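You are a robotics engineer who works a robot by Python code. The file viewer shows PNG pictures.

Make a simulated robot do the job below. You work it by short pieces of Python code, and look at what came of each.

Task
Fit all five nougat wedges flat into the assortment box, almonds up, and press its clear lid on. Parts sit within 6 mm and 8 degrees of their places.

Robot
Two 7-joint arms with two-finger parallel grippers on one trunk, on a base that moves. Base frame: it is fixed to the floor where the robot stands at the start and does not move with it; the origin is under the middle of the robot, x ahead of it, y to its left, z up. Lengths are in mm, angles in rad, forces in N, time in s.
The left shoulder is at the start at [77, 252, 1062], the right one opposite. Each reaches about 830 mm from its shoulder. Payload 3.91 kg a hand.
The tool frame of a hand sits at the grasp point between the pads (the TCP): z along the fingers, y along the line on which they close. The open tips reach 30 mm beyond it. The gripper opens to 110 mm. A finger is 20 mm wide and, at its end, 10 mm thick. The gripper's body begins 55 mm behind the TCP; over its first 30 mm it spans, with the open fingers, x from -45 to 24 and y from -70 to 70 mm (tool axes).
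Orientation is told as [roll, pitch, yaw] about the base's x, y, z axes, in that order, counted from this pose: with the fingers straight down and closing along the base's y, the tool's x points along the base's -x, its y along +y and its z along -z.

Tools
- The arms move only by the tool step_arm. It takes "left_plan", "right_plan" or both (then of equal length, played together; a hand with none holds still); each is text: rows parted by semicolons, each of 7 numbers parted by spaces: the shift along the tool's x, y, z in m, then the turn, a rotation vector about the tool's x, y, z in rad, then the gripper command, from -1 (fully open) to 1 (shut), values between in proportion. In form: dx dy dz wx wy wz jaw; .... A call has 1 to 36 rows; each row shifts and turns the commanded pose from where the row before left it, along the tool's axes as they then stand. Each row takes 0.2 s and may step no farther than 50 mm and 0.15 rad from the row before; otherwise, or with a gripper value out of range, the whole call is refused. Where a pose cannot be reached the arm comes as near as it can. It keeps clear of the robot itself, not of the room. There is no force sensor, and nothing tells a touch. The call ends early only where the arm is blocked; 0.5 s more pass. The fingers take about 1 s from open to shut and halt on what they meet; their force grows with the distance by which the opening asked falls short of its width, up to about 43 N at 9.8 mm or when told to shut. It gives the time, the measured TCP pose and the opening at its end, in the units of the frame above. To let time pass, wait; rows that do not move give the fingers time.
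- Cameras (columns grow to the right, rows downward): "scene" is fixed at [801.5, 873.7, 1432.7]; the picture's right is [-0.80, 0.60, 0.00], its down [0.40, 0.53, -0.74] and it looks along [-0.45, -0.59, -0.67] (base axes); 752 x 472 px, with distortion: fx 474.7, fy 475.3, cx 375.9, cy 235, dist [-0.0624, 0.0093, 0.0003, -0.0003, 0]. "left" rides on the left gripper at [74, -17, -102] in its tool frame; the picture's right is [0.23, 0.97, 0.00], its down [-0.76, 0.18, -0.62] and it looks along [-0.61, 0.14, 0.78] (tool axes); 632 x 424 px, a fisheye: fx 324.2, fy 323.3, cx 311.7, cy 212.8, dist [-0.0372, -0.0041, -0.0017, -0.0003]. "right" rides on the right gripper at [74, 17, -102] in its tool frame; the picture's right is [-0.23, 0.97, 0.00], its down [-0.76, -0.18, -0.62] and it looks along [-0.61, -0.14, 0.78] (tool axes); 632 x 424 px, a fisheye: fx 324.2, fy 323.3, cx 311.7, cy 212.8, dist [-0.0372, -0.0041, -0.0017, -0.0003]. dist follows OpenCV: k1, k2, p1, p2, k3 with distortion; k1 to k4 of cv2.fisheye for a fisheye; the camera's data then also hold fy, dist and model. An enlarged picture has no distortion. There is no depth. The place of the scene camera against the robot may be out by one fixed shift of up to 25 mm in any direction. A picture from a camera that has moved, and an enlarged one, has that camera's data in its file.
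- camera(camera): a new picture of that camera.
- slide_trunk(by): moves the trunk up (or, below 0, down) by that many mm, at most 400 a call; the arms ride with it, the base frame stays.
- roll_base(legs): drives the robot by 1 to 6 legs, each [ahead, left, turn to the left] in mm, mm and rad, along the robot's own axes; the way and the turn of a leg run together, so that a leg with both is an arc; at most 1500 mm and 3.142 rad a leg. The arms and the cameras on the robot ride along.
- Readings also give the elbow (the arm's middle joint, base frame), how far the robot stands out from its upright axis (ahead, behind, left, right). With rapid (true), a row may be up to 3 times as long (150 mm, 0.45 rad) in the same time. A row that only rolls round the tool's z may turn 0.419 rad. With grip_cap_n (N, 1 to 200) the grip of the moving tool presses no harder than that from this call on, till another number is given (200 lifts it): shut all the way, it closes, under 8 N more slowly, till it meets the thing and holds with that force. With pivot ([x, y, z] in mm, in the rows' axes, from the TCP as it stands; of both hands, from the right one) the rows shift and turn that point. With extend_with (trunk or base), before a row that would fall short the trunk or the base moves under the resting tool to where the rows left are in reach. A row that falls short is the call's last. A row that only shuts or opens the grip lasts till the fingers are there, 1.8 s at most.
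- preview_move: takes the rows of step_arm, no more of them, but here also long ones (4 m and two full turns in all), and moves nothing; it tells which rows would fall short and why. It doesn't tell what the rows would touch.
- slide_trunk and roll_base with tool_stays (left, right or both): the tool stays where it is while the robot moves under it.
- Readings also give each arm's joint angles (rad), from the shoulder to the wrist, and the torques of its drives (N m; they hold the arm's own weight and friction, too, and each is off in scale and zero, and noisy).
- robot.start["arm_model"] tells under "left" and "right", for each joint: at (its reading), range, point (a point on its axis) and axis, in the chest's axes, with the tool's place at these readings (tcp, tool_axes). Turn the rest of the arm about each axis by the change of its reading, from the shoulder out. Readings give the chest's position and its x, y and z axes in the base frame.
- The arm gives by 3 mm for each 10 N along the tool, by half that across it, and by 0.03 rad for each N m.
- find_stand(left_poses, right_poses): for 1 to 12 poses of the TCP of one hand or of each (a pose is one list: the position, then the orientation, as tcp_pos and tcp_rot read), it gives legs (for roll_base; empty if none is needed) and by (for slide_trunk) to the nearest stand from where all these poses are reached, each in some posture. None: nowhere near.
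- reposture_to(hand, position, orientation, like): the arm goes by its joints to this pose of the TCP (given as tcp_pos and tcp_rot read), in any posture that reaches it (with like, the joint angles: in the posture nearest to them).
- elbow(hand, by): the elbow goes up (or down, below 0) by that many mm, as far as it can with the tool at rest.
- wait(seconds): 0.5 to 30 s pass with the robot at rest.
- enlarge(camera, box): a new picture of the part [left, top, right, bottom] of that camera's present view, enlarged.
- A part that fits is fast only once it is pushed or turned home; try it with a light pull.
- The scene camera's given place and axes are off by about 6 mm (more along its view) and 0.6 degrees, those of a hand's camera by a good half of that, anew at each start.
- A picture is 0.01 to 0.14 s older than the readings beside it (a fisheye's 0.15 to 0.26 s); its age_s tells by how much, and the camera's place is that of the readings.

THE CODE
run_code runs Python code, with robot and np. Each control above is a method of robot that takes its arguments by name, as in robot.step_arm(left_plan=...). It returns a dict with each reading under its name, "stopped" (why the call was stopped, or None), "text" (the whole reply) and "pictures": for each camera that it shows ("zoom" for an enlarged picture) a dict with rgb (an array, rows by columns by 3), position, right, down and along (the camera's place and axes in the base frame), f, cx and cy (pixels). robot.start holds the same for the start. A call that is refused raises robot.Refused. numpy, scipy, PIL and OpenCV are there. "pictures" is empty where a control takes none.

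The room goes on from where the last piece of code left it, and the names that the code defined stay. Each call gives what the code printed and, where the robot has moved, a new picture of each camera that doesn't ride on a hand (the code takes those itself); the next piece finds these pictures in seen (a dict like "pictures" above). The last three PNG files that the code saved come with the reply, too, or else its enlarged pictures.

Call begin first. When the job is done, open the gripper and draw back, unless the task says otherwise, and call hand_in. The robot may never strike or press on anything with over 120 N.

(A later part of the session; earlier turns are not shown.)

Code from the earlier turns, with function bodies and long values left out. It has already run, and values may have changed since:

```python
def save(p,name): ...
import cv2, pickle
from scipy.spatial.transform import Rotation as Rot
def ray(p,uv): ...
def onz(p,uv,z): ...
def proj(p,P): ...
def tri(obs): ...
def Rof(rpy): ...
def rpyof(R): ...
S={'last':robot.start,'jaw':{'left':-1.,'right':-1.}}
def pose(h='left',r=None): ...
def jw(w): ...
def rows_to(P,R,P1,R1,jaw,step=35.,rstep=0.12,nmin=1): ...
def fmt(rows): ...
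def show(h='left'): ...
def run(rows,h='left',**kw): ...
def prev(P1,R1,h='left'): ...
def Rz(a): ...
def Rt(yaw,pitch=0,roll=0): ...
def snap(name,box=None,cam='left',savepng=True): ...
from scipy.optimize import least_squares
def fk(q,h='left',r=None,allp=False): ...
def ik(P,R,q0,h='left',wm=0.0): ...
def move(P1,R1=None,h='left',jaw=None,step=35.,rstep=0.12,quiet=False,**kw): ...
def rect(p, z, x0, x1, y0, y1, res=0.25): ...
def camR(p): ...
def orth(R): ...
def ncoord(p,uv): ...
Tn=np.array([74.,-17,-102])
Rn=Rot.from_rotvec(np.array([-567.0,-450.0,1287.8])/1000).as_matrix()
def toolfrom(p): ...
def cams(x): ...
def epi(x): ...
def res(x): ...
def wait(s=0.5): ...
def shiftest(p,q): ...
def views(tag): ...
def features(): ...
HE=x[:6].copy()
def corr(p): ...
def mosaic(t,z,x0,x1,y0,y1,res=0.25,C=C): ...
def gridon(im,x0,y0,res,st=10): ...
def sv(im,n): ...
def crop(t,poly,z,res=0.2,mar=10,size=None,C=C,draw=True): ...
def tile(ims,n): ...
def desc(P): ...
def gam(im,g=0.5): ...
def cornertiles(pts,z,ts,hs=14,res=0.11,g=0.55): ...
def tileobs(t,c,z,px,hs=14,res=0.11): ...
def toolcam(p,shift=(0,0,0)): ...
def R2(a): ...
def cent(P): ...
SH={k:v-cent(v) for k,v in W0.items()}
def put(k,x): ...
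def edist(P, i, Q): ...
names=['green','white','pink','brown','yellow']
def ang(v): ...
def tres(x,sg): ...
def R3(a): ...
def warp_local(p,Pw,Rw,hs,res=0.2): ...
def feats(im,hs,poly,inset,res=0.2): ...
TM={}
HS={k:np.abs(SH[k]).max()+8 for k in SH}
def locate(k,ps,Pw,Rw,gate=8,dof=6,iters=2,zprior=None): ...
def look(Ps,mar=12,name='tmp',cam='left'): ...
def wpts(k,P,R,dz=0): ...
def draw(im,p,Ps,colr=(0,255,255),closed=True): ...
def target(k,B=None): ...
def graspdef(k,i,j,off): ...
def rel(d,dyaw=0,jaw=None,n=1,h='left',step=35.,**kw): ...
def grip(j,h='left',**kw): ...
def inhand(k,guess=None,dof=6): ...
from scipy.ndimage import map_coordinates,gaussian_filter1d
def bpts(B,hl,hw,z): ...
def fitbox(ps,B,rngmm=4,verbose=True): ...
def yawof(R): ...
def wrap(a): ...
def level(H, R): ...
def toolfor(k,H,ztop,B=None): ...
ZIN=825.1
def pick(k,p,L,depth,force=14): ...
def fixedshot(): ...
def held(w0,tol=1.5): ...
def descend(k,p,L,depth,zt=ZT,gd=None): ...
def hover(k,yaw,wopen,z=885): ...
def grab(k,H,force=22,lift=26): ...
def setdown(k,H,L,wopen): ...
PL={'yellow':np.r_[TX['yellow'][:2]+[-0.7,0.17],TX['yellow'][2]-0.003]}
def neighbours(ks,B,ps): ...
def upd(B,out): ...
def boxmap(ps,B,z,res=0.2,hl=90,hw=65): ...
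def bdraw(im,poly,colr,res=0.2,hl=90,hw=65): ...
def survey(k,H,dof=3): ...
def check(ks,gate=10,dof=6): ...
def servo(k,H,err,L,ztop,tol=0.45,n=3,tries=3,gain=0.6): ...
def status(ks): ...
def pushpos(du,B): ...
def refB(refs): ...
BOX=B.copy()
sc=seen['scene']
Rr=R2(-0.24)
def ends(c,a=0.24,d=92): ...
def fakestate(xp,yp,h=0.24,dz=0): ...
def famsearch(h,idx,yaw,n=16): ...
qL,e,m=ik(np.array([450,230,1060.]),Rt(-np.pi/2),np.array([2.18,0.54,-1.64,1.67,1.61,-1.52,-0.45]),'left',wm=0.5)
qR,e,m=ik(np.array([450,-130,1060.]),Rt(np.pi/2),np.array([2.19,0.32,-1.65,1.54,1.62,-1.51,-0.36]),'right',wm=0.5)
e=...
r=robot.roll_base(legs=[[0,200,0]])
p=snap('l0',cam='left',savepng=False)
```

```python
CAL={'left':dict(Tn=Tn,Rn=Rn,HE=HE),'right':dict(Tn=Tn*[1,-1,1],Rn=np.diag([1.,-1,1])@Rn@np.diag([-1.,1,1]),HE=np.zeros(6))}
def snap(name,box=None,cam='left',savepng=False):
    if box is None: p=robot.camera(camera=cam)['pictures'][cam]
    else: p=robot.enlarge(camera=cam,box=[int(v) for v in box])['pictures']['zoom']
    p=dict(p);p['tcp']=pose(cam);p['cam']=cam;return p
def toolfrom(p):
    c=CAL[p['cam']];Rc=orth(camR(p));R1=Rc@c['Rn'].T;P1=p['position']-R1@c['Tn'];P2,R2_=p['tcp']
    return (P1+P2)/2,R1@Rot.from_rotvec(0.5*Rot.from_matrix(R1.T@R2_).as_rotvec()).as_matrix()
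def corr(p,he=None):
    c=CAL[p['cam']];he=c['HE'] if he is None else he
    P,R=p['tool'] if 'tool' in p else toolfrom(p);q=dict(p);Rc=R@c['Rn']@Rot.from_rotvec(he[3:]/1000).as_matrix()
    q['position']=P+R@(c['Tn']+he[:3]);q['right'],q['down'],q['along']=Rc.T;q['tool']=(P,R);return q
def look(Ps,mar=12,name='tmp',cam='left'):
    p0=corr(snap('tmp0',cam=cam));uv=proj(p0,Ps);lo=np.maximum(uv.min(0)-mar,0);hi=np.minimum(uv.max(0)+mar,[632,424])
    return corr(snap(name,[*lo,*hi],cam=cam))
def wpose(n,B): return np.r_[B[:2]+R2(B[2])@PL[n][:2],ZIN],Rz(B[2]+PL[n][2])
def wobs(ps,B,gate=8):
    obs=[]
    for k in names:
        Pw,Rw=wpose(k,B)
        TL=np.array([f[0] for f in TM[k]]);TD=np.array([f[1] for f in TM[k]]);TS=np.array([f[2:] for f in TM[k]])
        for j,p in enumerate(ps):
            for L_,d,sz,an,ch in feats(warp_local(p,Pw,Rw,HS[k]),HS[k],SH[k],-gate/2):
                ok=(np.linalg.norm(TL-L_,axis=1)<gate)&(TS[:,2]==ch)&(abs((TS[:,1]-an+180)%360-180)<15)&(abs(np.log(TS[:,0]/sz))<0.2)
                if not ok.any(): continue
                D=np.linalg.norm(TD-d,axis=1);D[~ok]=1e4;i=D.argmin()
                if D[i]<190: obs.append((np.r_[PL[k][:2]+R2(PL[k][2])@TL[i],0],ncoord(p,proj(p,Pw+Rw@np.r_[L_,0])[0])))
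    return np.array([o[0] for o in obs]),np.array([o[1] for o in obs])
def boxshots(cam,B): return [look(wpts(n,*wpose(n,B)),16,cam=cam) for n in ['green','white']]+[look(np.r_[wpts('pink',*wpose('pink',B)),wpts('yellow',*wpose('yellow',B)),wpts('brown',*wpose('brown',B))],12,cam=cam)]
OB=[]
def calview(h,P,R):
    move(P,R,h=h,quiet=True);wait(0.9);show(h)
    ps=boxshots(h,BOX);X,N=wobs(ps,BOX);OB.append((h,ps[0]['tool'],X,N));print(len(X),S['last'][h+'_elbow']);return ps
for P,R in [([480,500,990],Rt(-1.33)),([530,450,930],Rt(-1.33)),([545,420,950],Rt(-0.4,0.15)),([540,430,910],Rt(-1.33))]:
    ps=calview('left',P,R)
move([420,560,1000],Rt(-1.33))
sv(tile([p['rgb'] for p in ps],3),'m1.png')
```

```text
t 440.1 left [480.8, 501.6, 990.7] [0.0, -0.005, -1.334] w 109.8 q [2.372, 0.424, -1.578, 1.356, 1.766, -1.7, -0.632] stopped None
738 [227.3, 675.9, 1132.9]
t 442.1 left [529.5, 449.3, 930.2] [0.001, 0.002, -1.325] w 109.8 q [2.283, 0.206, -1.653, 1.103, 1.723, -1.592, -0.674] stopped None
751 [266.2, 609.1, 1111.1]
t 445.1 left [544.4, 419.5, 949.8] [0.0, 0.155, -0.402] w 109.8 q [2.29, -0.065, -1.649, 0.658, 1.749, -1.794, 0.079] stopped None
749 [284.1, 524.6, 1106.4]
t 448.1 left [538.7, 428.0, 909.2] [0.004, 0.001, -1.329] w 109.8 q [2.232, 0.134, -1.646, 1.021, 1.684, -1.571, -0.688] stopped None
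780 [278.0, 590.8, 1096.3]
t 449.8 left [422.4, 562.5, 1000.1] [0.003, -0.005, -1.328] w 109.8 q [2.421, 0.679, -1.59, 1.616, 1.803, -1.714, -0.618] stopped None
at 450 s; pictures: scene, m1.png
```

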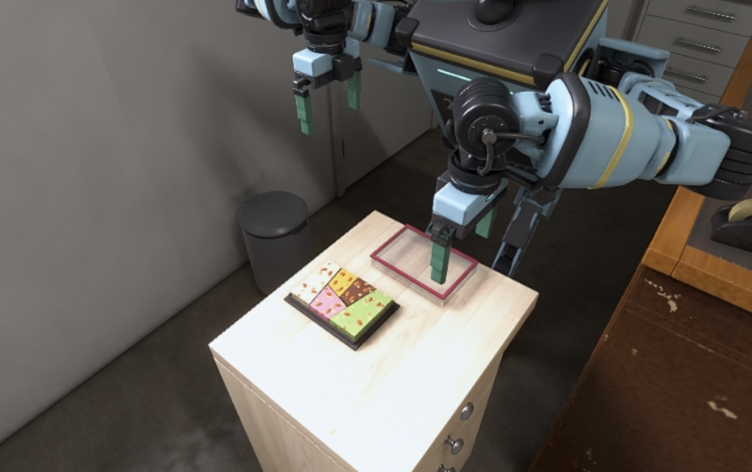

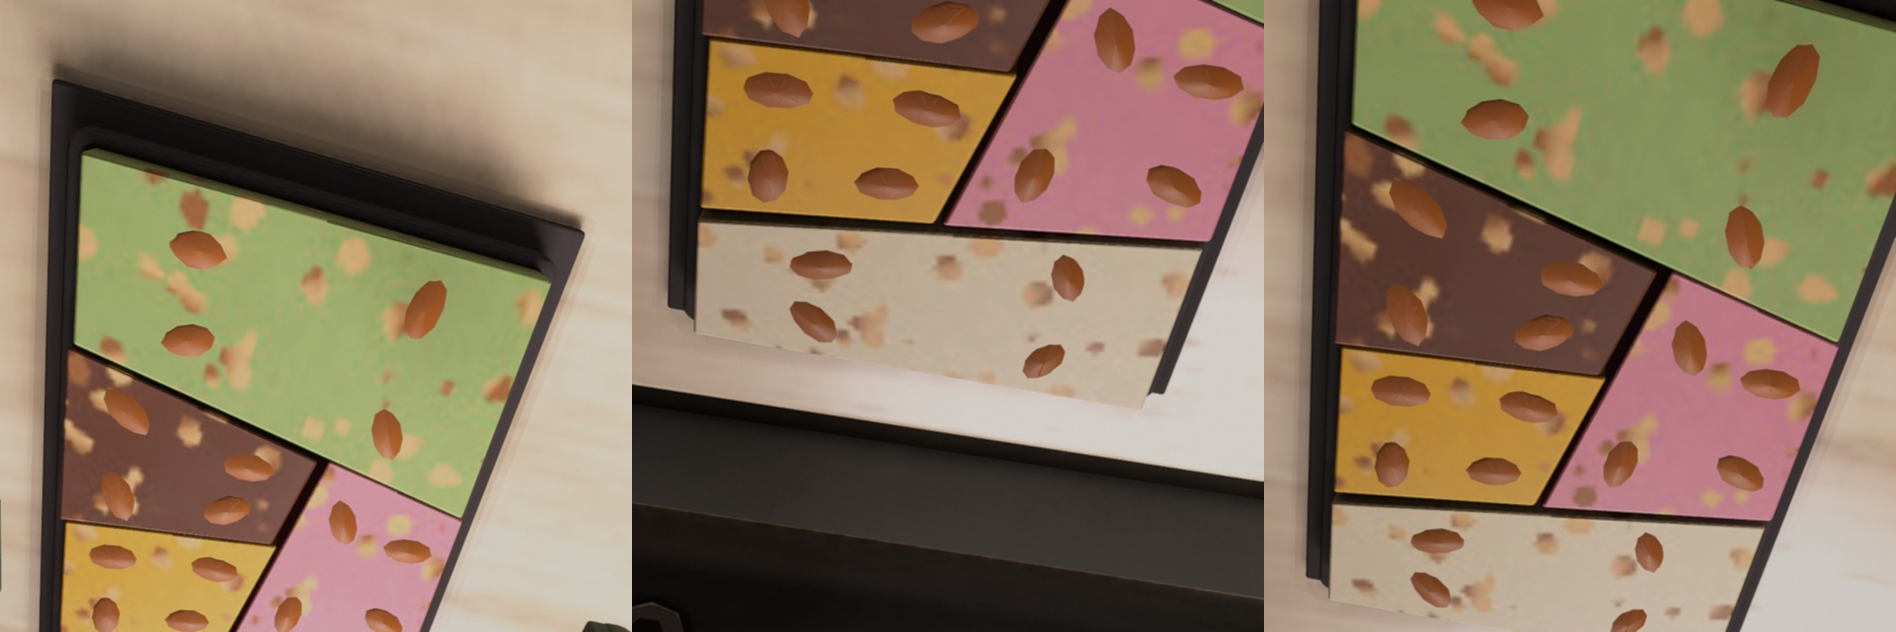

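```python
move([380,600,1020],Rt(-1.33),quiet=True)
for P,R in [([500,330,990],Rt(1.81)),([535,380,930],Rt(1.81)),([540,385,905],Rt(1.81)),([520,390,940],Rt(0.9,0.1)),([500,400,925],Rt(0.2,0.0)),([510,400,940],Rt(-0.5,0.1)),([520,390,940],Rt(1.2,0.0)),([520,380,930],Rt(2.7,0.0)),([530,360,915],Rt(1.81))]:
    ps=calview('right',P,R)
sv(tile([p['rgb'] for p in ps],3),'m1.png')
def pnp(h,tool,X,N,B):
    c=CAL[h];P,R=tool;Rc=R@c['Rn']@Rot.from_rotvec(c['HE'][3:]/1000).as_matrix();O_=P+R@(c['Tn']+c['HE'][:3])
    Xw=np.c_[X[:,:2]@R2(B[2]).T+B[:2],np.full(len(X),ZIN)]
    def f(x): return np.cross(Xw-O_-x[:3],N@(Rot.from_rotvec(x[3:]/200).as_matrix()@Rc).T).ravel()
    s=least_squares(f,np.zeros(6),loss='soft_l1',f_scale=0.5);s=least_squares(f,s.x,loss='cauchy',f_scale=0.15)
    return O_+s.x[:3],Rot.from_rotvec(s.x[3:]/200).as_matrix()@Rc,np.median(np.linalg.norm(s.fun.reshape(-1,3),axis=1))
CP=[pnp(*o,BOX) for o in OB];print([round(c[2],2) for c in CP])
def gres(x):
    # x: box shift (3) and yaw, right mount (6)
    r=[];c0=np.r_[BOX[:2],ZIN];Rb=Rz(x[3]/1000)
    for (h,(P,R),_,_),(Oc,Rc,_) in zip(OB,CP):
        c=CAL[h];he=c['HE'] if h=='left' else x[4:]
        Rm=R@c['Rn']@Rot.from_rotvec(he[3:]/1000).as_matrix();Om=P+R@(c['Tn']+he[:3])
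        # where this view puts the box
        Rbx=Rm@Rc.T;cb=Om+Rbx@(c0-Oc)
        r+=list((cb-c0-x[:3])/0.6)+list(Rot.from_matrix(Rbx@Rb.T).as_rotvec()*1000/2.5)
    return np.r_[r,x[4:7]/3,x[7:]/6]
s=least_squares(gres,np.zeros(10));print(s.x);print(s.fun[:-6].reshape(-1,6));print(np.sqrt(np.diag(np.linalg.inv(s.jac.T@s.jac))))
```

```text
t 453.1 right [501.3, 327.3, 989.6] [-0.002, 0.001, 1.81] w 110.0 q [2.365, 0.227, -1.571, 1.312, 1.775, -1.679, -0.471] stopped None
869 [403.6, 40.2, 1140.8]
t 455.1 right [533.7, 380.2, 930.4] [-0.002, 0.002, 1.808] w 110.0 q [2.285, 0.024, -1.635, 0.981, 1.726, -1.602, -0.613] stopped None
803 [393.5, 108.5, 1108.7]
t 456.7 right [540.3, 385.0, 904.5] [0.006, -0.006, 1.81] w 110.0 q [2.238, 0.0, -1.642, 0.93, 1.7, -1.573, -0.641] stopped None
785 [393.4, 113.3, 1089.0]
t 459.6 right [519.5, 390.9, 939.5] [-0.002, 0.103, 0.903] w 110.0 q [2.318, -0.082, -1.684, 0.836, 1.813, -1.698, 0.253] stopped None
768 [380.1, 140.9, 1115.4]
t 462.2 right [499.0, 401.1, 925.3] [-0.002, -0.005, 0.197] w 110.0 q [2.309, 0.002, -1.695, 1.077, 1.778, -1.546, 1.107] stopped None
634 [390.1, 114.2, 1114.3]
t 464.6 right [512.1, 399.7, 939.8] [-0.004, 0.099, -0.498] w 110.0 q [2.323, -0.01, -1.689, 0.953, 1.892, -1.574, 1.693] stopped None
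811 [387.1, 114.7, 1117.6]
t 468.9 right [519.6, 389.8, 940.4] [0.003, -0.004, 1.199] w 110.0 q [2.293, 0.014, -1.634, 1.014, 1.742, -1.6, 0.042] stopped None
906 [391.7, 109.2, 1116.0]
t 472.8 right [518.7, 378.9, 928.8] [-0.003, -0.002, 2.698] w 110.0 q [2.267, 0.056, -1.597, 1.072, 1.693, -1.614, -1.436] stopped None
889 [397.8, 97.0, 1099.3]
t 475.6 right [531.3, 359.2, 915.9] [-0.003, -0.001, 1.813] w 110.0 q [2.246, 0.103, -1.635, 1.1, 1.693, -1.573, -0.578] stopped None
874 [404.7, 77.3, 1103.1]
[np.float64(0.08), np.float64(0.08), np.float64(0.09), np.float64(0.08), np.float64(0.09), np.float64(0.09), np.float64(0.08), np.float64(0.1), np.float64(0.09), np.float64(0.08), np.float64(0.08), np.float64(0.08), np.float64(0.09)]
[-0.23  0.25 -0.15 -0.26  3.3   1.14 -3.09 -2.07  2.09  3.3 ]
[[ 1.6   1.72  0.12 -0.49  0.5   0.01]
 [ 0.37  0.49 -0.14 -0.65  0.39 -0.34]
 [-0.53  0.85  0.05 -0.23 -0.29  0.45]
 [-1.06 -0.48  0.3  -0.7  -0.14 -0.33]
 [ 0.47  0.37 -0.48  0.49  0.72  0.29]
 [ 0.54  0.21 -0.41 -0.71 -0.66 -0.24]
 [ 0.2  -0.34 -0.43 -0.2   0.12 -0.01]
 [ 0.32 -0.5  -0.09 -0.09  0.06  0.02]
 [-1.58  0.62  1.18 -0.65  0.15  0.06]
 [ 1.08 -0.64 -0.13 -0.09 -0.01 -0.02]
 [ 1.25 -1.18  0.79  0.04  0.36  0.27]
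 [-1.87 -0.9  -0.5   0.19 -0.11  0.05]
 [-0.79 -0.23 -0.26  0.32  0.3  -0.2 ]]
[0.2  0.2  0.3  1.21 0.3  0.33 0.37 0.82 1.08 1.25]
at 476 s; pictures: scene, m1.png
```

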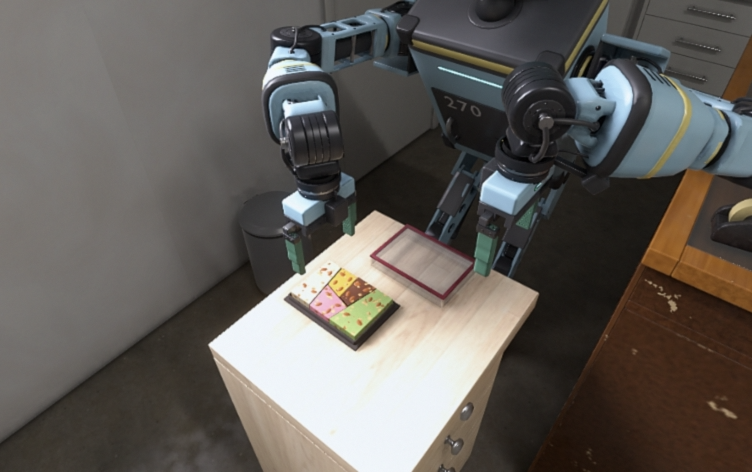

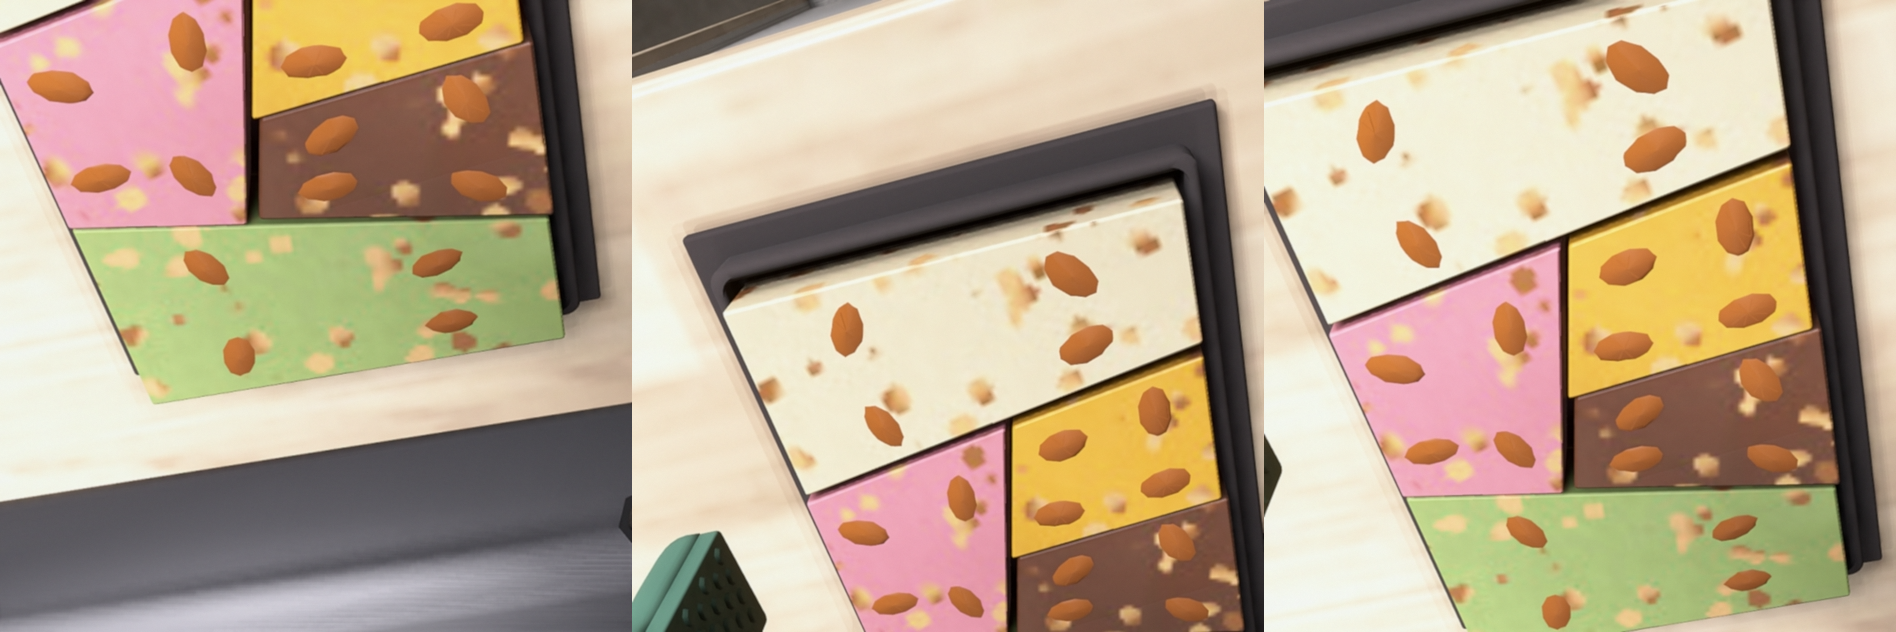

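```python
CAL['right']['HE']=s.x[4:].copy();BOX=BOX+[s.x[0],s.x[1],s.x[3]/1000];print(BOX)
def move2(PLt,RLt,PRt,RRt,jl=None,jr=None,step=20.,rstep=0.1,**kw):
    jl=S['jaw']['left'] if jl is None else jl;jr=S['jaw']['right'] if jr is None else jr
    a=pose('left');b=pose('right');PLt=np.array(PLt,float);PRt=np.array(PRt,float)
    n=max(len(rows_to(*a,PLt,RLt,jl,step,rstep)),len(rows_to(*b,PRt,RRt,jr,step,rstep)))
    return run2(rows_to(*a,PLt,RLt,jl,1e9,1e9,n),rows_to(*b,PRt,RRt,jr,1e9,1e9,n),**kw)
def run2(rl,rr,**kw):
    r=robot.step_arm(left_plan=fmt(rl),right_plan=fmt(rr),**kw);S['last']=r;S['jaw']['left']=rl[-1][6];S['jaw']['right']=rr[-1][6]
    extra=[l for l in r['text'].split('\n') if ':' not in l or 'short' in l]
    if r['stopped'] or extra: print('NOTE',r['stopped'],extra)
    return r
def rel2(dl,dr,n=2,dyaw=0,wl=None,wr=None):
    a=pose('left');b=pose('right')
    Wl=Rz(dyaw) if wl is None else wl;Wr=Rz(dyaw) if wr is None else wr
    return run2(rows_to(*a,a[0]+np.array(dl,float),Wl@a[1],S['jaw']['left'],1e9,1e9,n),rows_to(*b,b[0]+np.array(dr,float),Wr@b[1],S['jaw']['right'],1e9,1e9,n))
def show2(): show('left');show('right')
lc=np.array([366.,432]);la=0.235
l,r_=ends(lc,la,112)
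move2([*l,960],Rt(la-np.pi/2),[*r_,960],Rt(la+np.pi/2),jw(64),jw(64));wait(0.8);show2();print(S['last']['left_elbow'],S['last']['right_elbow'])
LH=[82.35,57.4]
def lpts(Pw,Rw,hl=None,hw=None,z=0): 
    hl=hl or LH[0];hw=hw or LH[1];return np.array([[hl,hw,z],[-hl,hw,z],[-hl,-hw,z],[hl,-hw,z]])@Rw.T+Pw
LID=(np.r_[lc,828.3],Rz(la-np.pi/2))
pa=look(lpts(*LID),20,cam='left');pb_=look(lpts(*LID),20,cam='right')
ims=[]
for p in (pa,pb_):
    im=p['rgb'].copy();draw(im,p,lpts(*LID));ims.append(im)
sv(tile(ims,2),'m1.png')
```

```text
[536.98 409.57  -1.33]
t 478.4 left [338.7, 541.1, 960.2] [0.002, 0.003, -1.342] w 64.0 q [2.423, 0.831, -1.623, 2.009, 1.806, -1.634, -0.405] stopped None
t 478.4 right [389.9, 326.4, 960.0] [-0.004, 0.002, 1.804] w 63.7 q [2.388, 0.288, -1.58, 1.754, 1.813, -1.59, -0.096] stopped None
[134.3, 770.8, 1121.9] [400.2, 18.3, 1136.6]
at 478 s; pictures: scene, m1.png
```

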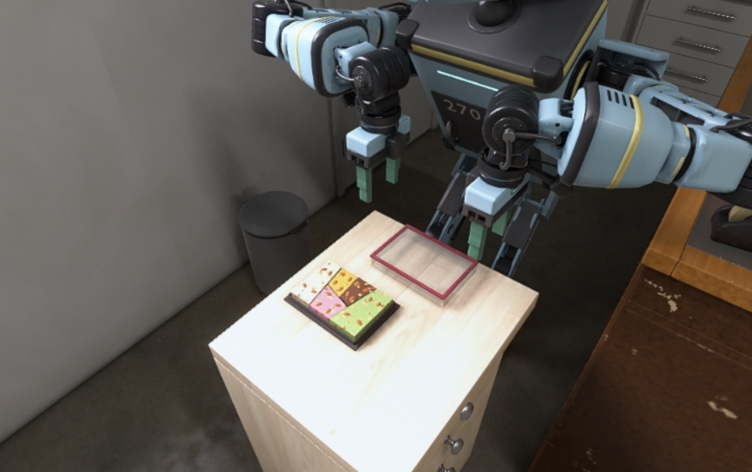

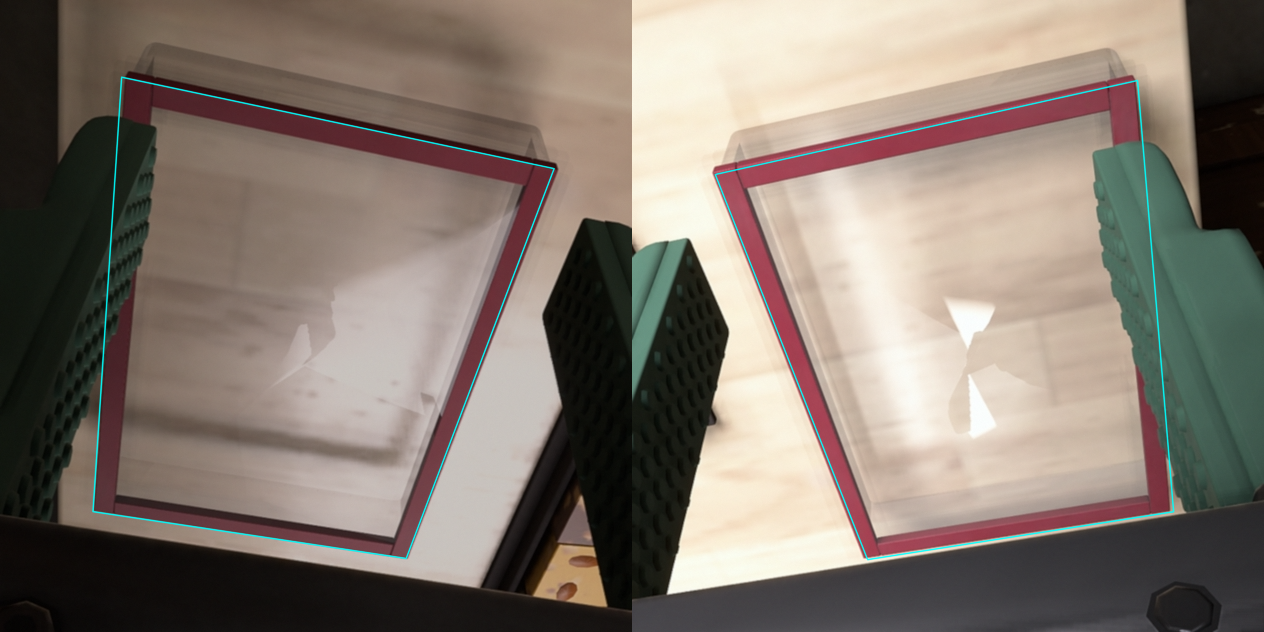

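```python
pL0=dict(position=np.array([179.7,372.9,1235.2]),right=np.array([-.2282,.9736,-.0004]),down=np.array([.7612,.1787,.6235]),along=np.array([.6071,.142,-.7819]),f=324.2,fy=323.3,cx=311.7,cy=212.8,dist=np.array([-0.0372,-0.0041,-0.0017,-0.0003]),model='fisheye')
print('counter corner',tri([(sc,(640,262)),(pL0,(579,124))]))
LI=[75.4,50.4]
def fitlid(ps,LID,dof=6,rng_=3.0,free=False,verbose=True):
    Pw,Rw=np.array(LID[0],float),LID[1]
    for it in range(2):
        obs=[]
        for ip,p in enumerate(ps):
            img=p['rgb'].astype(float);cl=Rw.T@(p['position']-Pw)
            for ax in (0,1):
                for sg in (1,-1):
                    for kind,hh in ((1,LH[ax]),(-1,LI[ax])):
                        # only edges whose side face is turned away from the camera
                        if kind*(sg*cl[ax]-hh)>-2: continue
                        for s_ in np.arange(-LI[1-ax]+3,LI[1-ax]-2,2.5):
                            w=rng_ if it==0 else 1.3
                            ts=np.arange(-w-0.7,w+0.7,0.05);Lc=np.zeros((len(ts),3));Lc[:,ax]=sg*(hh+kind*ts);Lc[:,1-ax]=s_
                            uv=proj(p,Lc@Rw.T+Pw)
                            if uv.min()<2 or uv[:,0].max()>img.shape[1]-3 or uv[:,1].max()>img.shape[0]-3: continue
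                            c=np.stack([map_coordinates(img[...,j],uv[:,::-1].T,order=1) for j in range(3)],1)
                            red=(c[:,0]-c[:,1])/(c[:,0]+c[:,1]+8);gd=-gaussian_filter1d(c[:,0]-1.6*c[:,1],3,order=1);j=gd.argmax()
                            if j<13 or j>len(ts)-14: continue
                            i_,o_=c[j-13],c[j+13]
                            if not(red[j-13]>0.2 and i_[2]>i_[1]*0.98 and -0.04<red[j+13]<red[j-13]-0.13): continue
                            obs.append((ip,ax,sg,kind,*ray(p,uv[j])[0]))
        ob=np.array(obs);O_=np.array([p['position'] for p in ps])[ob[:,0].astype(int)];D_=ob[:,4:];ax=ob[:,1].astype(int);ix=np.arange(len(ob))
        def ap(x):
            if dof==6: return Pw+x[:3],Rot.from_rotvec(x[3:6]/100).as_matrix()@Rw
            return Pw+x[:3],Rz(x[3]/100)@Rw
        def f(x):
            P,R=ap(x);o=(O_-P)@R;d=D_@R;X=o-d*(o[:,2:]/d[:,2:])
            dd=x[dof:] if free else np.zeros(4)
            h=np.where(ob[:,3]>0,(LH+dd[:2])[ax],(LI+dd[2:])[ax])
            return np.r_[(ob[:,2]*X[ix,ax]-h)*abs(D_[:,2]),x*0.03]
        s=least_squares(f,np.zeros(dof+4*free),loss='soft_l1',f_scale=0.3);s=least_squares(f,s.x,loss='cauchy',f_scale=0.2);Pw,Rw=ap(s.x);e=s.fun[:len(ob)]
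    if verbose:
        print('  lid',Pw,'rpy deg',np.degrees(Rot.from_matrix(Rw).as_euler('xyz')),'n',len(ob),'med %.2f'%np.median(abs(e)),s.x[dof:] if free else '')
        if verbose>1: print({tuple(int(v) for v in key):(int((ob[:,:4]==key).all(1).sum()),round(float(np.median(e[(ob[:,:4]==key).all(1)])),2)) for key in np.unique(ob[:,:4],axis=0)})
    return Pw,Rw
LID=fitlid([pa,pb_],LID,verbose=2);fitlid([pa,pb_],LID,free=True,verbose=2);fitlid([pa],LID,dof=4);fitlid([pb_],LID,dof=4)
# skirt: map of the table plane at the two near ends
def lidmap(p,LID,z,u0,u1,res=0.15,hw=65):
    us=np.arange(u0,u1,res);vs=np.arange(hw,-hw,-res);Vv,U=np.meshgrid(vs,us)
    P=np.c_[U.ravel(),Vv.ravel(),np.full(U.size,z)]@LID[1].T+LID[0];uv=proj(p,P).astype(np.float32)
    im=cv2.remap(p['rgb'],uv[:,0].reshape(U.shape),uv[:,1].reshape(U.shape),cv2.INTER_CUBIC).copy()
    for v in (-55,55,0): c=int((hw-v)/res);cv2.line(im,(c,0),(c,14),(0,255,255),1)
    for u in (-80,80): r=int((u-u0)/res);cv2.line(im,(0,r),(14,r),(0,255,255),1)
    return im
pa2=look(np.r_[lpts(*LID)[[1,2]],lpts(*LID,z=-27)[[1,2]]],10,cam='left');pb2_=look(np.r_[lpts(*LID)[[0,3]],lpts(*LID,z=-27)[[0,3]]],10,cam='right')
sv(tile([gam(lidmap(pa2,LID,801-LID[0][2],-90,-55),0.7),lidmap(pb2_,LID,801-LID[0][2],55,90)],1),'m1.png')
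```

```text
counter corner (array([190.24, 722.86, 940.36]), [2.4, 2.4])
  lid [366.85 432.35 827.96] rpy deg [  0.11  -0.31 -76.84] n 295 med 0.05 
{(0, 0, -1, -1): (39, 0.05), (0, 0, 1, 1): (23, 0.03), (0, 1, -1, 1): (25, 0.27), (0, 1, 1, 1): (59, 0.01), (1, 0, -1, 1): (39, 0.04), (1, 0, 1, -1): (39, 0.92), (1, 1, -1, 1): (12, 0.14), (1, 1, 1, 1): (59, 0.04)}
Traceback (most recent call last):
  File "code70", line 41, in <module>
    LID=fitlid([pa,pb_],LID,verbose=2);fitlid([pa,pb_],LID,free=True,verbose=2);fitlid([pa],LID,dof=4);fitlid([pb_],LID,dof=4)
                                       ~~~~~~^^^^^^^^^^^^^^^^^^^^^^^^^^^^^^^^^^
  File "code70", line 27, in fitlid
    ob=np.array(obs);O_=np.array([p['position'] for p in ps])[ob[:,0].astype(int)];D_=ob[:,4:];ax=ob[:,1].astype(int);ix=np.arange(len(ob))
                                                              ~~^^^^^
IndexError: too many indices for array: array is 1-dimensional, but 2 were indexed
at 478 s; pictures: none, as the robot has not moved
```

```python
fitlid([pa],LID,dof=4,verbose=2);fitlid([pb_],LID,dof=4,verbose=2);LID=fitlid([pa,pb_],LID,dof=4)
def lidmap(p,LID,z,u0,u1,res=0.15,hw=65):
    us=np.arange(u0,u1,res);vs=np.arange(hw,-hw,-res);Vv,U=np.meshgrid(vs,us)
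    P=np.c_[U.ravel(),Vv.ravel(),np.full(U.size,z)]@LID[1].T+LID[0];uv=proj(p,P).astype(np.float32)
    im=cv2.remap(p['rgb'],uv[:,0].reshape(U.shape),uv[:,1].reshape(U.shape),cv2.INTER_CUBIC).copy()
    for v in (-55,55,0): c=int((hw-v)/res);cv2.line(im,(c,0),(c,14),(0,255,255),1)
    for u in (-80,80): r=int((u-u0)/res);cv2.line(im,(0,r),(14,r),(0,255,255),1)
    return im
pa2=look(np.r_[lpts(*LID)[[1,2]],lpts(*LID,z=-27)[[1,2]]],10,cam='left');pb2_=look(np.r_[lpts(*LID)[[0,3]],lpts(*LID,z=-27)[[0,3]]],10,cam='right')
sv(tile([gam(lidmap(pa2,LID,801-LID[0][2],-90,-55),0.7),lidmap(pb2_,LID,801-LID[0][2],55,90)],1),'m1.png')
r=robot.elbow(hand='left',by=70);S['last']=r;show('left');print(r['left_elbow'])
```

```text
lid [366.61 432.61 828.37] rpy deg [  0.11  -0.31 -76.87] n 144 med 0.04 
{(0, 0, -1, -1): (39, -0.01), (0, 0, 1, 1): (22, -0.13), (0, 1, -1, 1): (25, 0.07), (0, 1, 1, 1): (58, 0.04)}
  lid [366.87 430.64 829.39] rpy deg [  0.11  -0.31 -76.87] n 148 med 0.03 
{(0, 0, -1, 1): (39, 0.04), (0, 0, 1, -1): (39, 0.03), (0, 1, -1, 1): (11, -0.24), (0, 1, 1, 1): (59, -0.0)}
  lid [366.85 432.34 827.96] rpy deg [  0.11  -0.31 -76.84] n 294 med 0.06 
t 479.6 left [338.7, 541.0, 960.1] [0.002, 0.003, -1.342] w 64.0 q [2.756, 0.768, -2.04, 2.009, 1.957, -1.384, -0.483] stopped None
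[117.1, 752.4, 1196.0]
at 480 s; pictures: scene, m1.png
```

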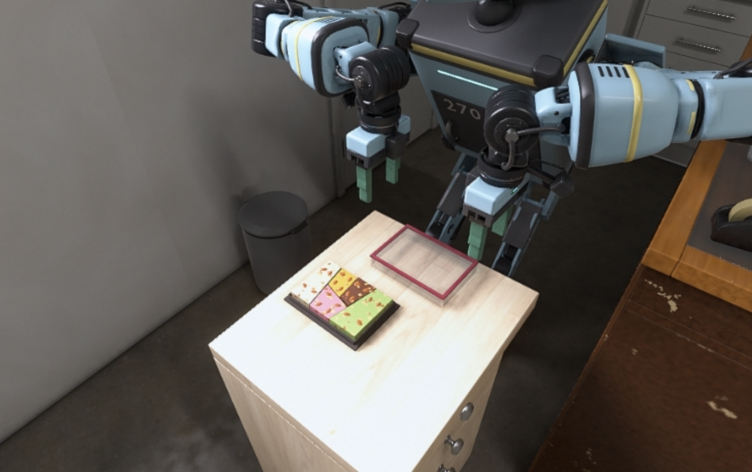

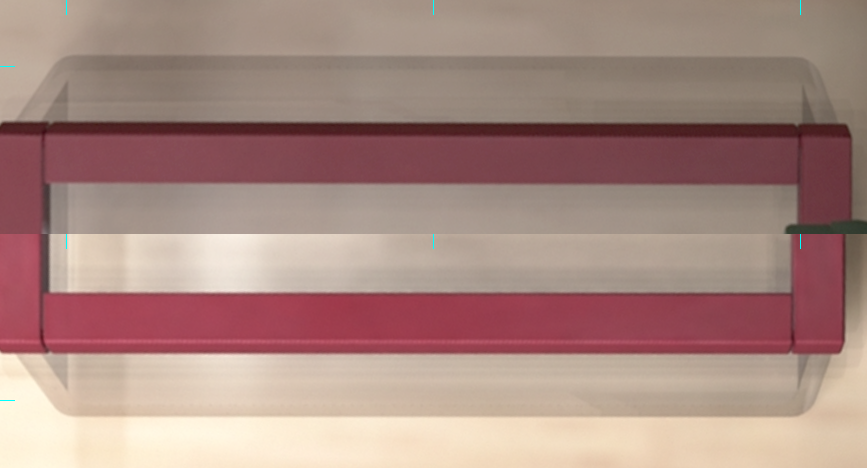

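```python
lc=LID[0][:2].copy();la=yawof(LID[1])+np.pi/2;ba=BOX[2]+np.pi/2;print(la,ba)
def jac(h,r=None):
    r=r or S['last'];q=np.array(r[h+'_joint angles']);P0,R0_=fk(q,h,r);J=np.zeros((6,7))
    for i in range(7):
        d=q.copy();d[i]+=1e-4;P,R=fk(d,h,r);J[:3,i]=(P-P0)/1e-4/1000;J[3:,i]=Rot.from_matrix(R@R0_.T).as_rotvec()/1e-4
    return J
def tq(n=3):
    T={'left':[],'right':[]}
    for i in range(n):
        r=wait(0.5)
        for h in T: T[h].append(r[h+'_joint torques'])
    return {h:np.mean(T[h],0) for h in T}
def force(base,n=2):
    T=tq(n);o={}
    for h in T:
        J=jac(h);F_=np.linalg.lstsq(J[:3].T,T[h]-base[h],rcond=None)[0];o[h]=Rz(-la)@F_
    print('  force by hand (ahead, left, up): L',o['left'],'R',o['right']);return o
l,r_=ends(lc,la,93)
move2([*l,878],Rt(la-np.pi/2),[*r_,878],Rt(la+np.pi/2),step=15);BASE={}
BASE[0]=tq();show2();print(S['last']['left_elbow'],S['last']['right_elbow'])
D=np.r_[BOX[:2]-lc,0];d0=pose('left')[0]-pose('right')[0];print(Rz(-la)@d0)
for i in (1,2,3):
    rel2(D/3,D/3,n=6);BASE[i]=tq();show2();print(Rz(-la)@(pose('left')[0]-pose('right')[0]))
zb=robot.enlarge(camera='scene',box=[200,60,520,360])['pictures']['zoom'];save(zb,'m1.png')
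rel2(-D,-D,n=12);force(BASE[0]);show2()
```

```text
0.229646612945148 0.2408660408126111
t 483.3 left [347.4, 524.3, 879.0] [-0.005, 0.0, -1.343] w 64.0 q [2.501, 0.737, -1.983, 2.021, 1.752, -1.314, -0.379] stopped None
t 483.3 right [390.6, 339.2, 877.8] [-0.004, 0.002, 1.804] w 63.7 q [2.257, 0.248, -1.676, 1.751, 1.669, -1.478, -0.07] stopped None
[151.5, 751.2, 1141.8] [409.4, 32.0, 1096.3]
[  0.07 190.07   1.2 ]
t 486.5 left [404.4, 515.9, 878.5] [-0.005, 0.0, -1.343] w 64.0 q [2.45, 0.611, -1.957, 1.794, 1.787, -1.325, -0.48] stopped None
t 486.5 right [446.5, 332.2, 879.7] [-0.004, 0.002, 1.804] w 63.7 q [2.234, 0.269, -1.67, 1.59, 1.662, -1.497, -0.25] stopped None
[  0.82 188.46  -1.2 ]
t 489.6 left [458.7, 507.8, 878.3] [-0.005, 0.0, -1.343] w 64.0 q [2.384, 0.48, -1.918, 1.534, 1.81, -1.356, -0.595] stopped None
t 489.6 right [502.8, 323.3, 878.1] [-0.004, 0.002, 1.804] w 63.7 q [2.215, 0.258, -1.67, 1.389, 1.658, -1.508, -0.436] stopped None
[ -0.94 189.69   0.2 ]
t 492.6 left [515.6, 498.7, 877.6] [-0.005, -0.003, -1.342] w 64.0 q [2.318, 0.325, -1.876, 1.215, 1.826, -1.407, -0.742] stopped None
t 492.6 right [560.1, 316.6, 878.7] [-0.004, 0.002, 1.804] w 63.7 q [2.192, 0.208, -1.651, 1.131, 1.648, -1.532, -0.642] stopped None
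[ -1.88 187.45  -1.1 ]
  force by hand (ahead, left, up): L [-0.37 -0.29  0.11] R [-0.54 -1.73  1.07]
t 496.6 left [345.8, 523.6, 876.9] [0.0, -0.006, -1.342] w 64.0 q [2.461, 0.74, -1.97, 2.026, 1.719, -1.311, -0.368] stopped None
t 496.6 right [389.3, 340.4, 878.5] [0.004, -0.001, 1.806] w 63.7 q [2.217, 0.248, -1.66, 1.742, 1.646, -1.491, -0.073] stopped None
at 497 s; pictures: scene, m1.png
```

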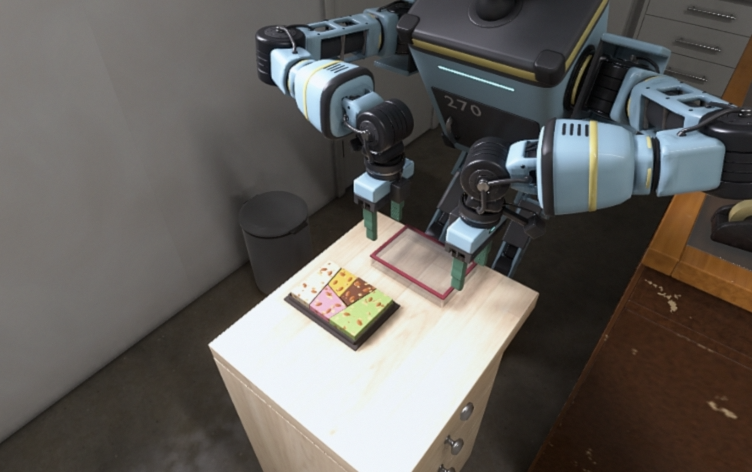

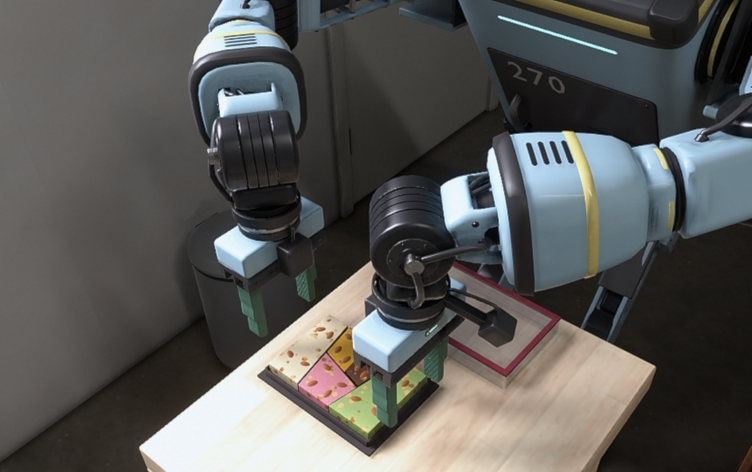

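```python
def lidshots(LID):
    o={}
    for h in ('left','right'):
        p0=corr(snap('tmp',cam=h));pts=lpts(*LID);near=pts[[1,2]] if h=='left' else pts[[0,3]]
        mid=near+(pts.mean(0)-near.mean(0))*0.5
        o[h]=[look(pts,12,cam=h),look(np.r_[near,mid],10,cam=h)]
    return o
def lidrel(LID,dof=4):
    o=lidshots(LID);res_={}
    for h in o:
        Ln=fitlid(o[h],LID,dof=dof,verbose=1);P,R=o[h][0]['tool']
        t=Ln[1].T@(P-Ln[0]);res_[h]=(Ln,t)
        print('  ',h,'TCP in lid frame',t,'yaw vs lid %.4f'%wrap(rpyof(R)[2]-yawof(Ln[1])-(0 if h=='left' else np.pi)))
    return o,res_
l,r_=ends(lc,la,99.5)
move2([*l,864],Rt(la-np.pi/2),[*r_,864],Rt(la+np.pi/2),step=8);wait(0.8);show2()
LID=(np.r_[lc,828.1],Rz(la-np.pi/2))
o,rs=lidrel(LID)
ims=[]
for h in o:
    im=o[h][0]['rgb'].copy();draw(im,o[h][0],lpts(*rs[h][0]));ims.append(im)
sv(tile(ims,2),'m1.png')
```

```text
t 498.4 left [343.8, 528.6, 865.1] [0.0, -0.006, -1.342] w 64.0 q [2.438, 0.757, -1.983, 2.032, 1.689, -1.295, -0.374] stopped None
t 498.4 right [389.5, 334.3, 866.1] [0.006, 0.001, 1.797] w 63.7 q [2.194, 0.26, -1.676, 1.758, 1.62, -1.475, -0.063] stopped None
  lid [366.39 434.41 829.44] rpy deg [  0.     0.   -76.72] n 91 med 0.01 
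   left TCP in lid frame [-97.53  -0.12  35.62] yaw vs lid -0.0029
  lid [367.41 430.87 827.89] rpy deg [  0.     0.   -76.84] n 84 med 0.00 
   right TCP in lid frame [98.24 -1.14 37.67] yaw vs lid -0.0039
at 498 s; pictures: scene, m1.png
```

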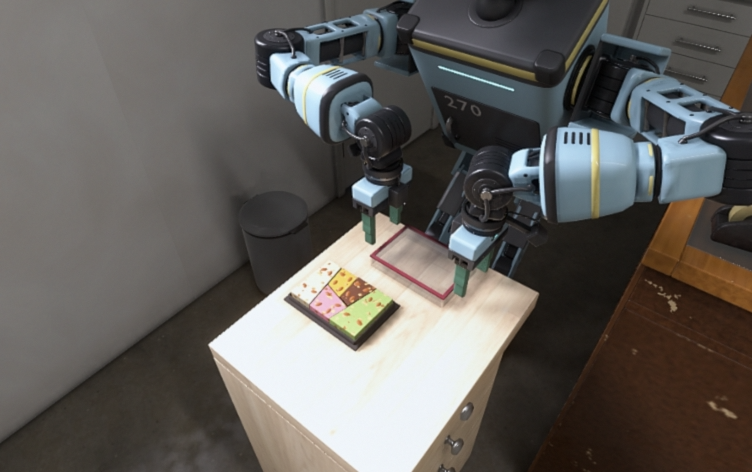

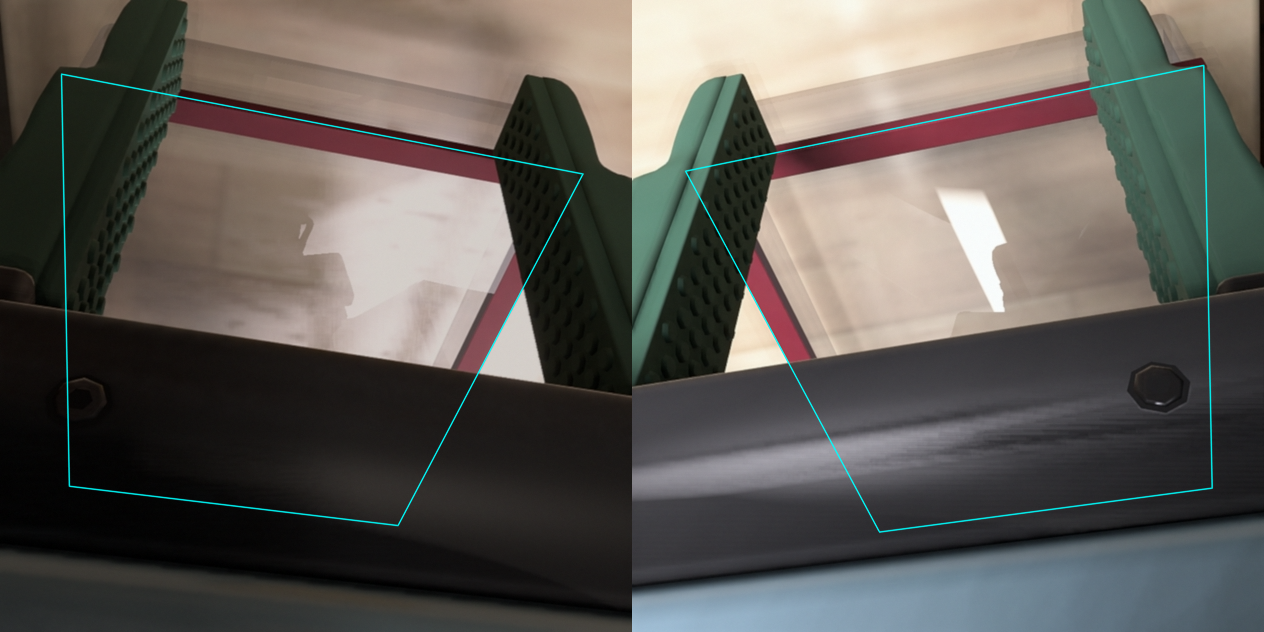

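```python
run2([[0,0,0,0,0,0,jw(36)]],[[0,0,0,0,0,0,jw(36)]])
a,b=pose('left')[0],pose('right')[0]
rel2([0,0,843-a[2]],[0,0,843-b[2]],n=6);BASE['g']=tq();show2()
o,rs=lidrel(LID)
LIDb=fitlid(o['left']+o['right'],LID,dof=6,verbose=2)
ims=[]
for h in o:
    im=o[h][1]['rgb'].copy();draw(im,o[h][1],lpts(*LID));ims.append(im)
sv(tile(ims,2),'m1.png')
```

```text
t 502.9 left [343.7, 529.6, 843.0] [0.0, -0.006, -1.342] w 35.4 q [2.393, 0.75, -2.0, 2.025, 1.641, -1.264, -0.363] stopped None
t 502.9 right [390.8, 335.1, 842.4] [0.006, 0.001, 1.797] w 35.7 q [2.154, 0.258, -1.7, 1.752, 1.576, -1.447, -0.063] stopped None
  lid [366.55 433.07 828.15] rpy deg [  0.     0.   -76.66] n 70 med 0.00 
   left TCP in lid frame [-99.23   0.27  15.02] yaw vs lid -0.0032
  lid [367.46 431.51 827.7 ] rpy deg [  0.     0.   -76.79] n 67 med 0.00 
   right TCP in lid frame [99.26  0.03 14.25] yaw vs lid -0.0041
  lid [366.42 433.09 826.89] rpy deg [ -0.09   0.98 -76.72] n 138 med 0.03 
{(0, 0, -1, -1): (20, 0.0), (0, 1, -1, 1): (15, 0.04), (1, 0, -1, -1): (20, 0.0), (1, 1, -1, 1): (15, 0.03), (2, 0, 1, -1): (21, 0.0), (2, 1, -1, 1): (13, -0.04), (3, 0, 1, -1): (21, 0.0), (3, 1, -1, 1): (13, -0.01)}
at 503 s; pictures: scene, m1.png
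```

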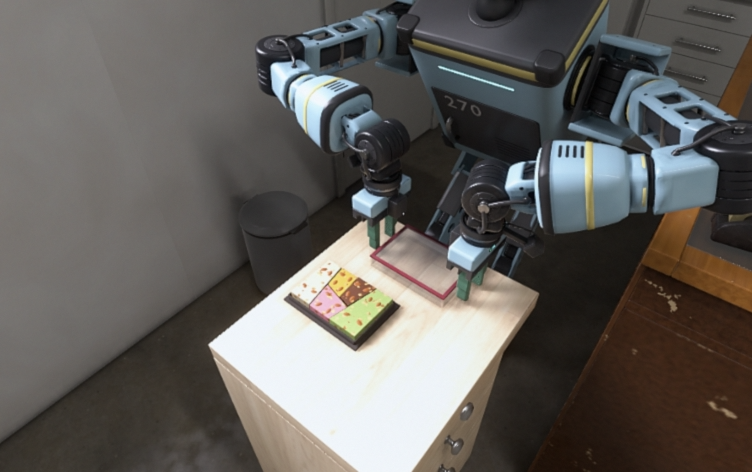

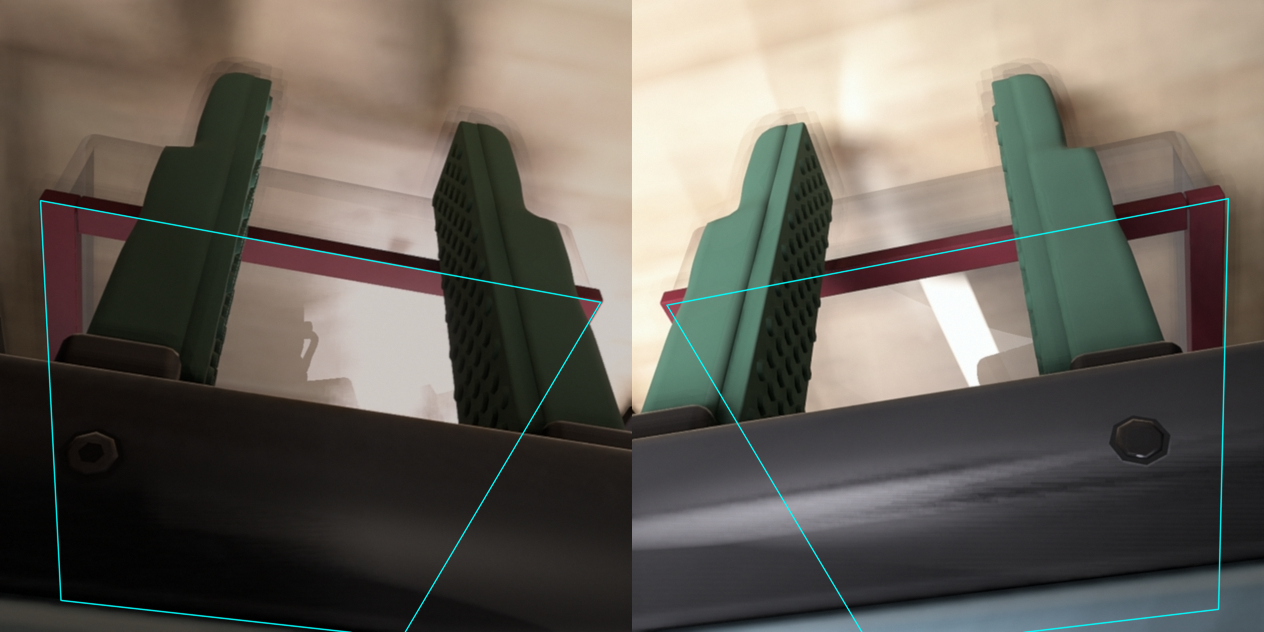

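```python
ul=np.r_[-np.sin(la),np.cos(la),0]
def squeeze(d,n=3): rel2(-ul*d,ul*d,n=n)
def gap(): return Rz(-la)@(pose('left')[0]-pose('right')[0])
squeeze(6.5,4);force(BASE['g']);print(gap())
squeeze(1.3);force(BASE['g']);print(gap())
squeeze(1.2);F_=force(BASE['g']);print(gap());show2()
o,rs=lidrel(LID)
sv(tile([o[h][1]['rgb'] for h in o],2),'m1.png')
```

```text
force by hand (ahead, left, up): L [0.06 0.21 0.37] R [ 0.03 -0.61 -0.12]
[  0.7  187.05   0.3 ]
  force by hand (ahead, left, up): L [-0.12 -4.22 -0.35] R [ 0.89  4.18 -0.58]
[ -0.33 186.16   1.4 ]
  force by hand (ahead, left, up): L [ 0.93 -5.84 -0.81] R [-0.33  6.7  -1.28]
[  0.18 186.15   1.4 ]
t 508.8 left [345.5, 522.4, 842.7] [-0.002, 0.004, -1.345] w 35.4 q [2.389, 0.726, -1.993, 2.019, 1.641, -1.271, -0.344] stopped None
t 508.8 right [387.7, 341.1, 841.3] [-0.003, 0.006, 1.798] w 35.7 q [2.154, 0.236, -1.698, 1.737, 1.571, -1.452, -0.054] stopped None
  lid [367.26 433.61 828.12] rpy deg [  0.     0.   -77.05] n 80 med 0.01 
   left TCP in lid frame [-90.92  -0.85  14.36] yaw vs lid 0.0010
  lid [366.92 430.35 827.71] rpy deg [  0.   0. -77.] n 78 med 0.00 
   right TCP in lid frame [91.75 -0.6  13.32] yaw vs lid 0.0001
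at 509 s; pictures: scene, m1.png
```

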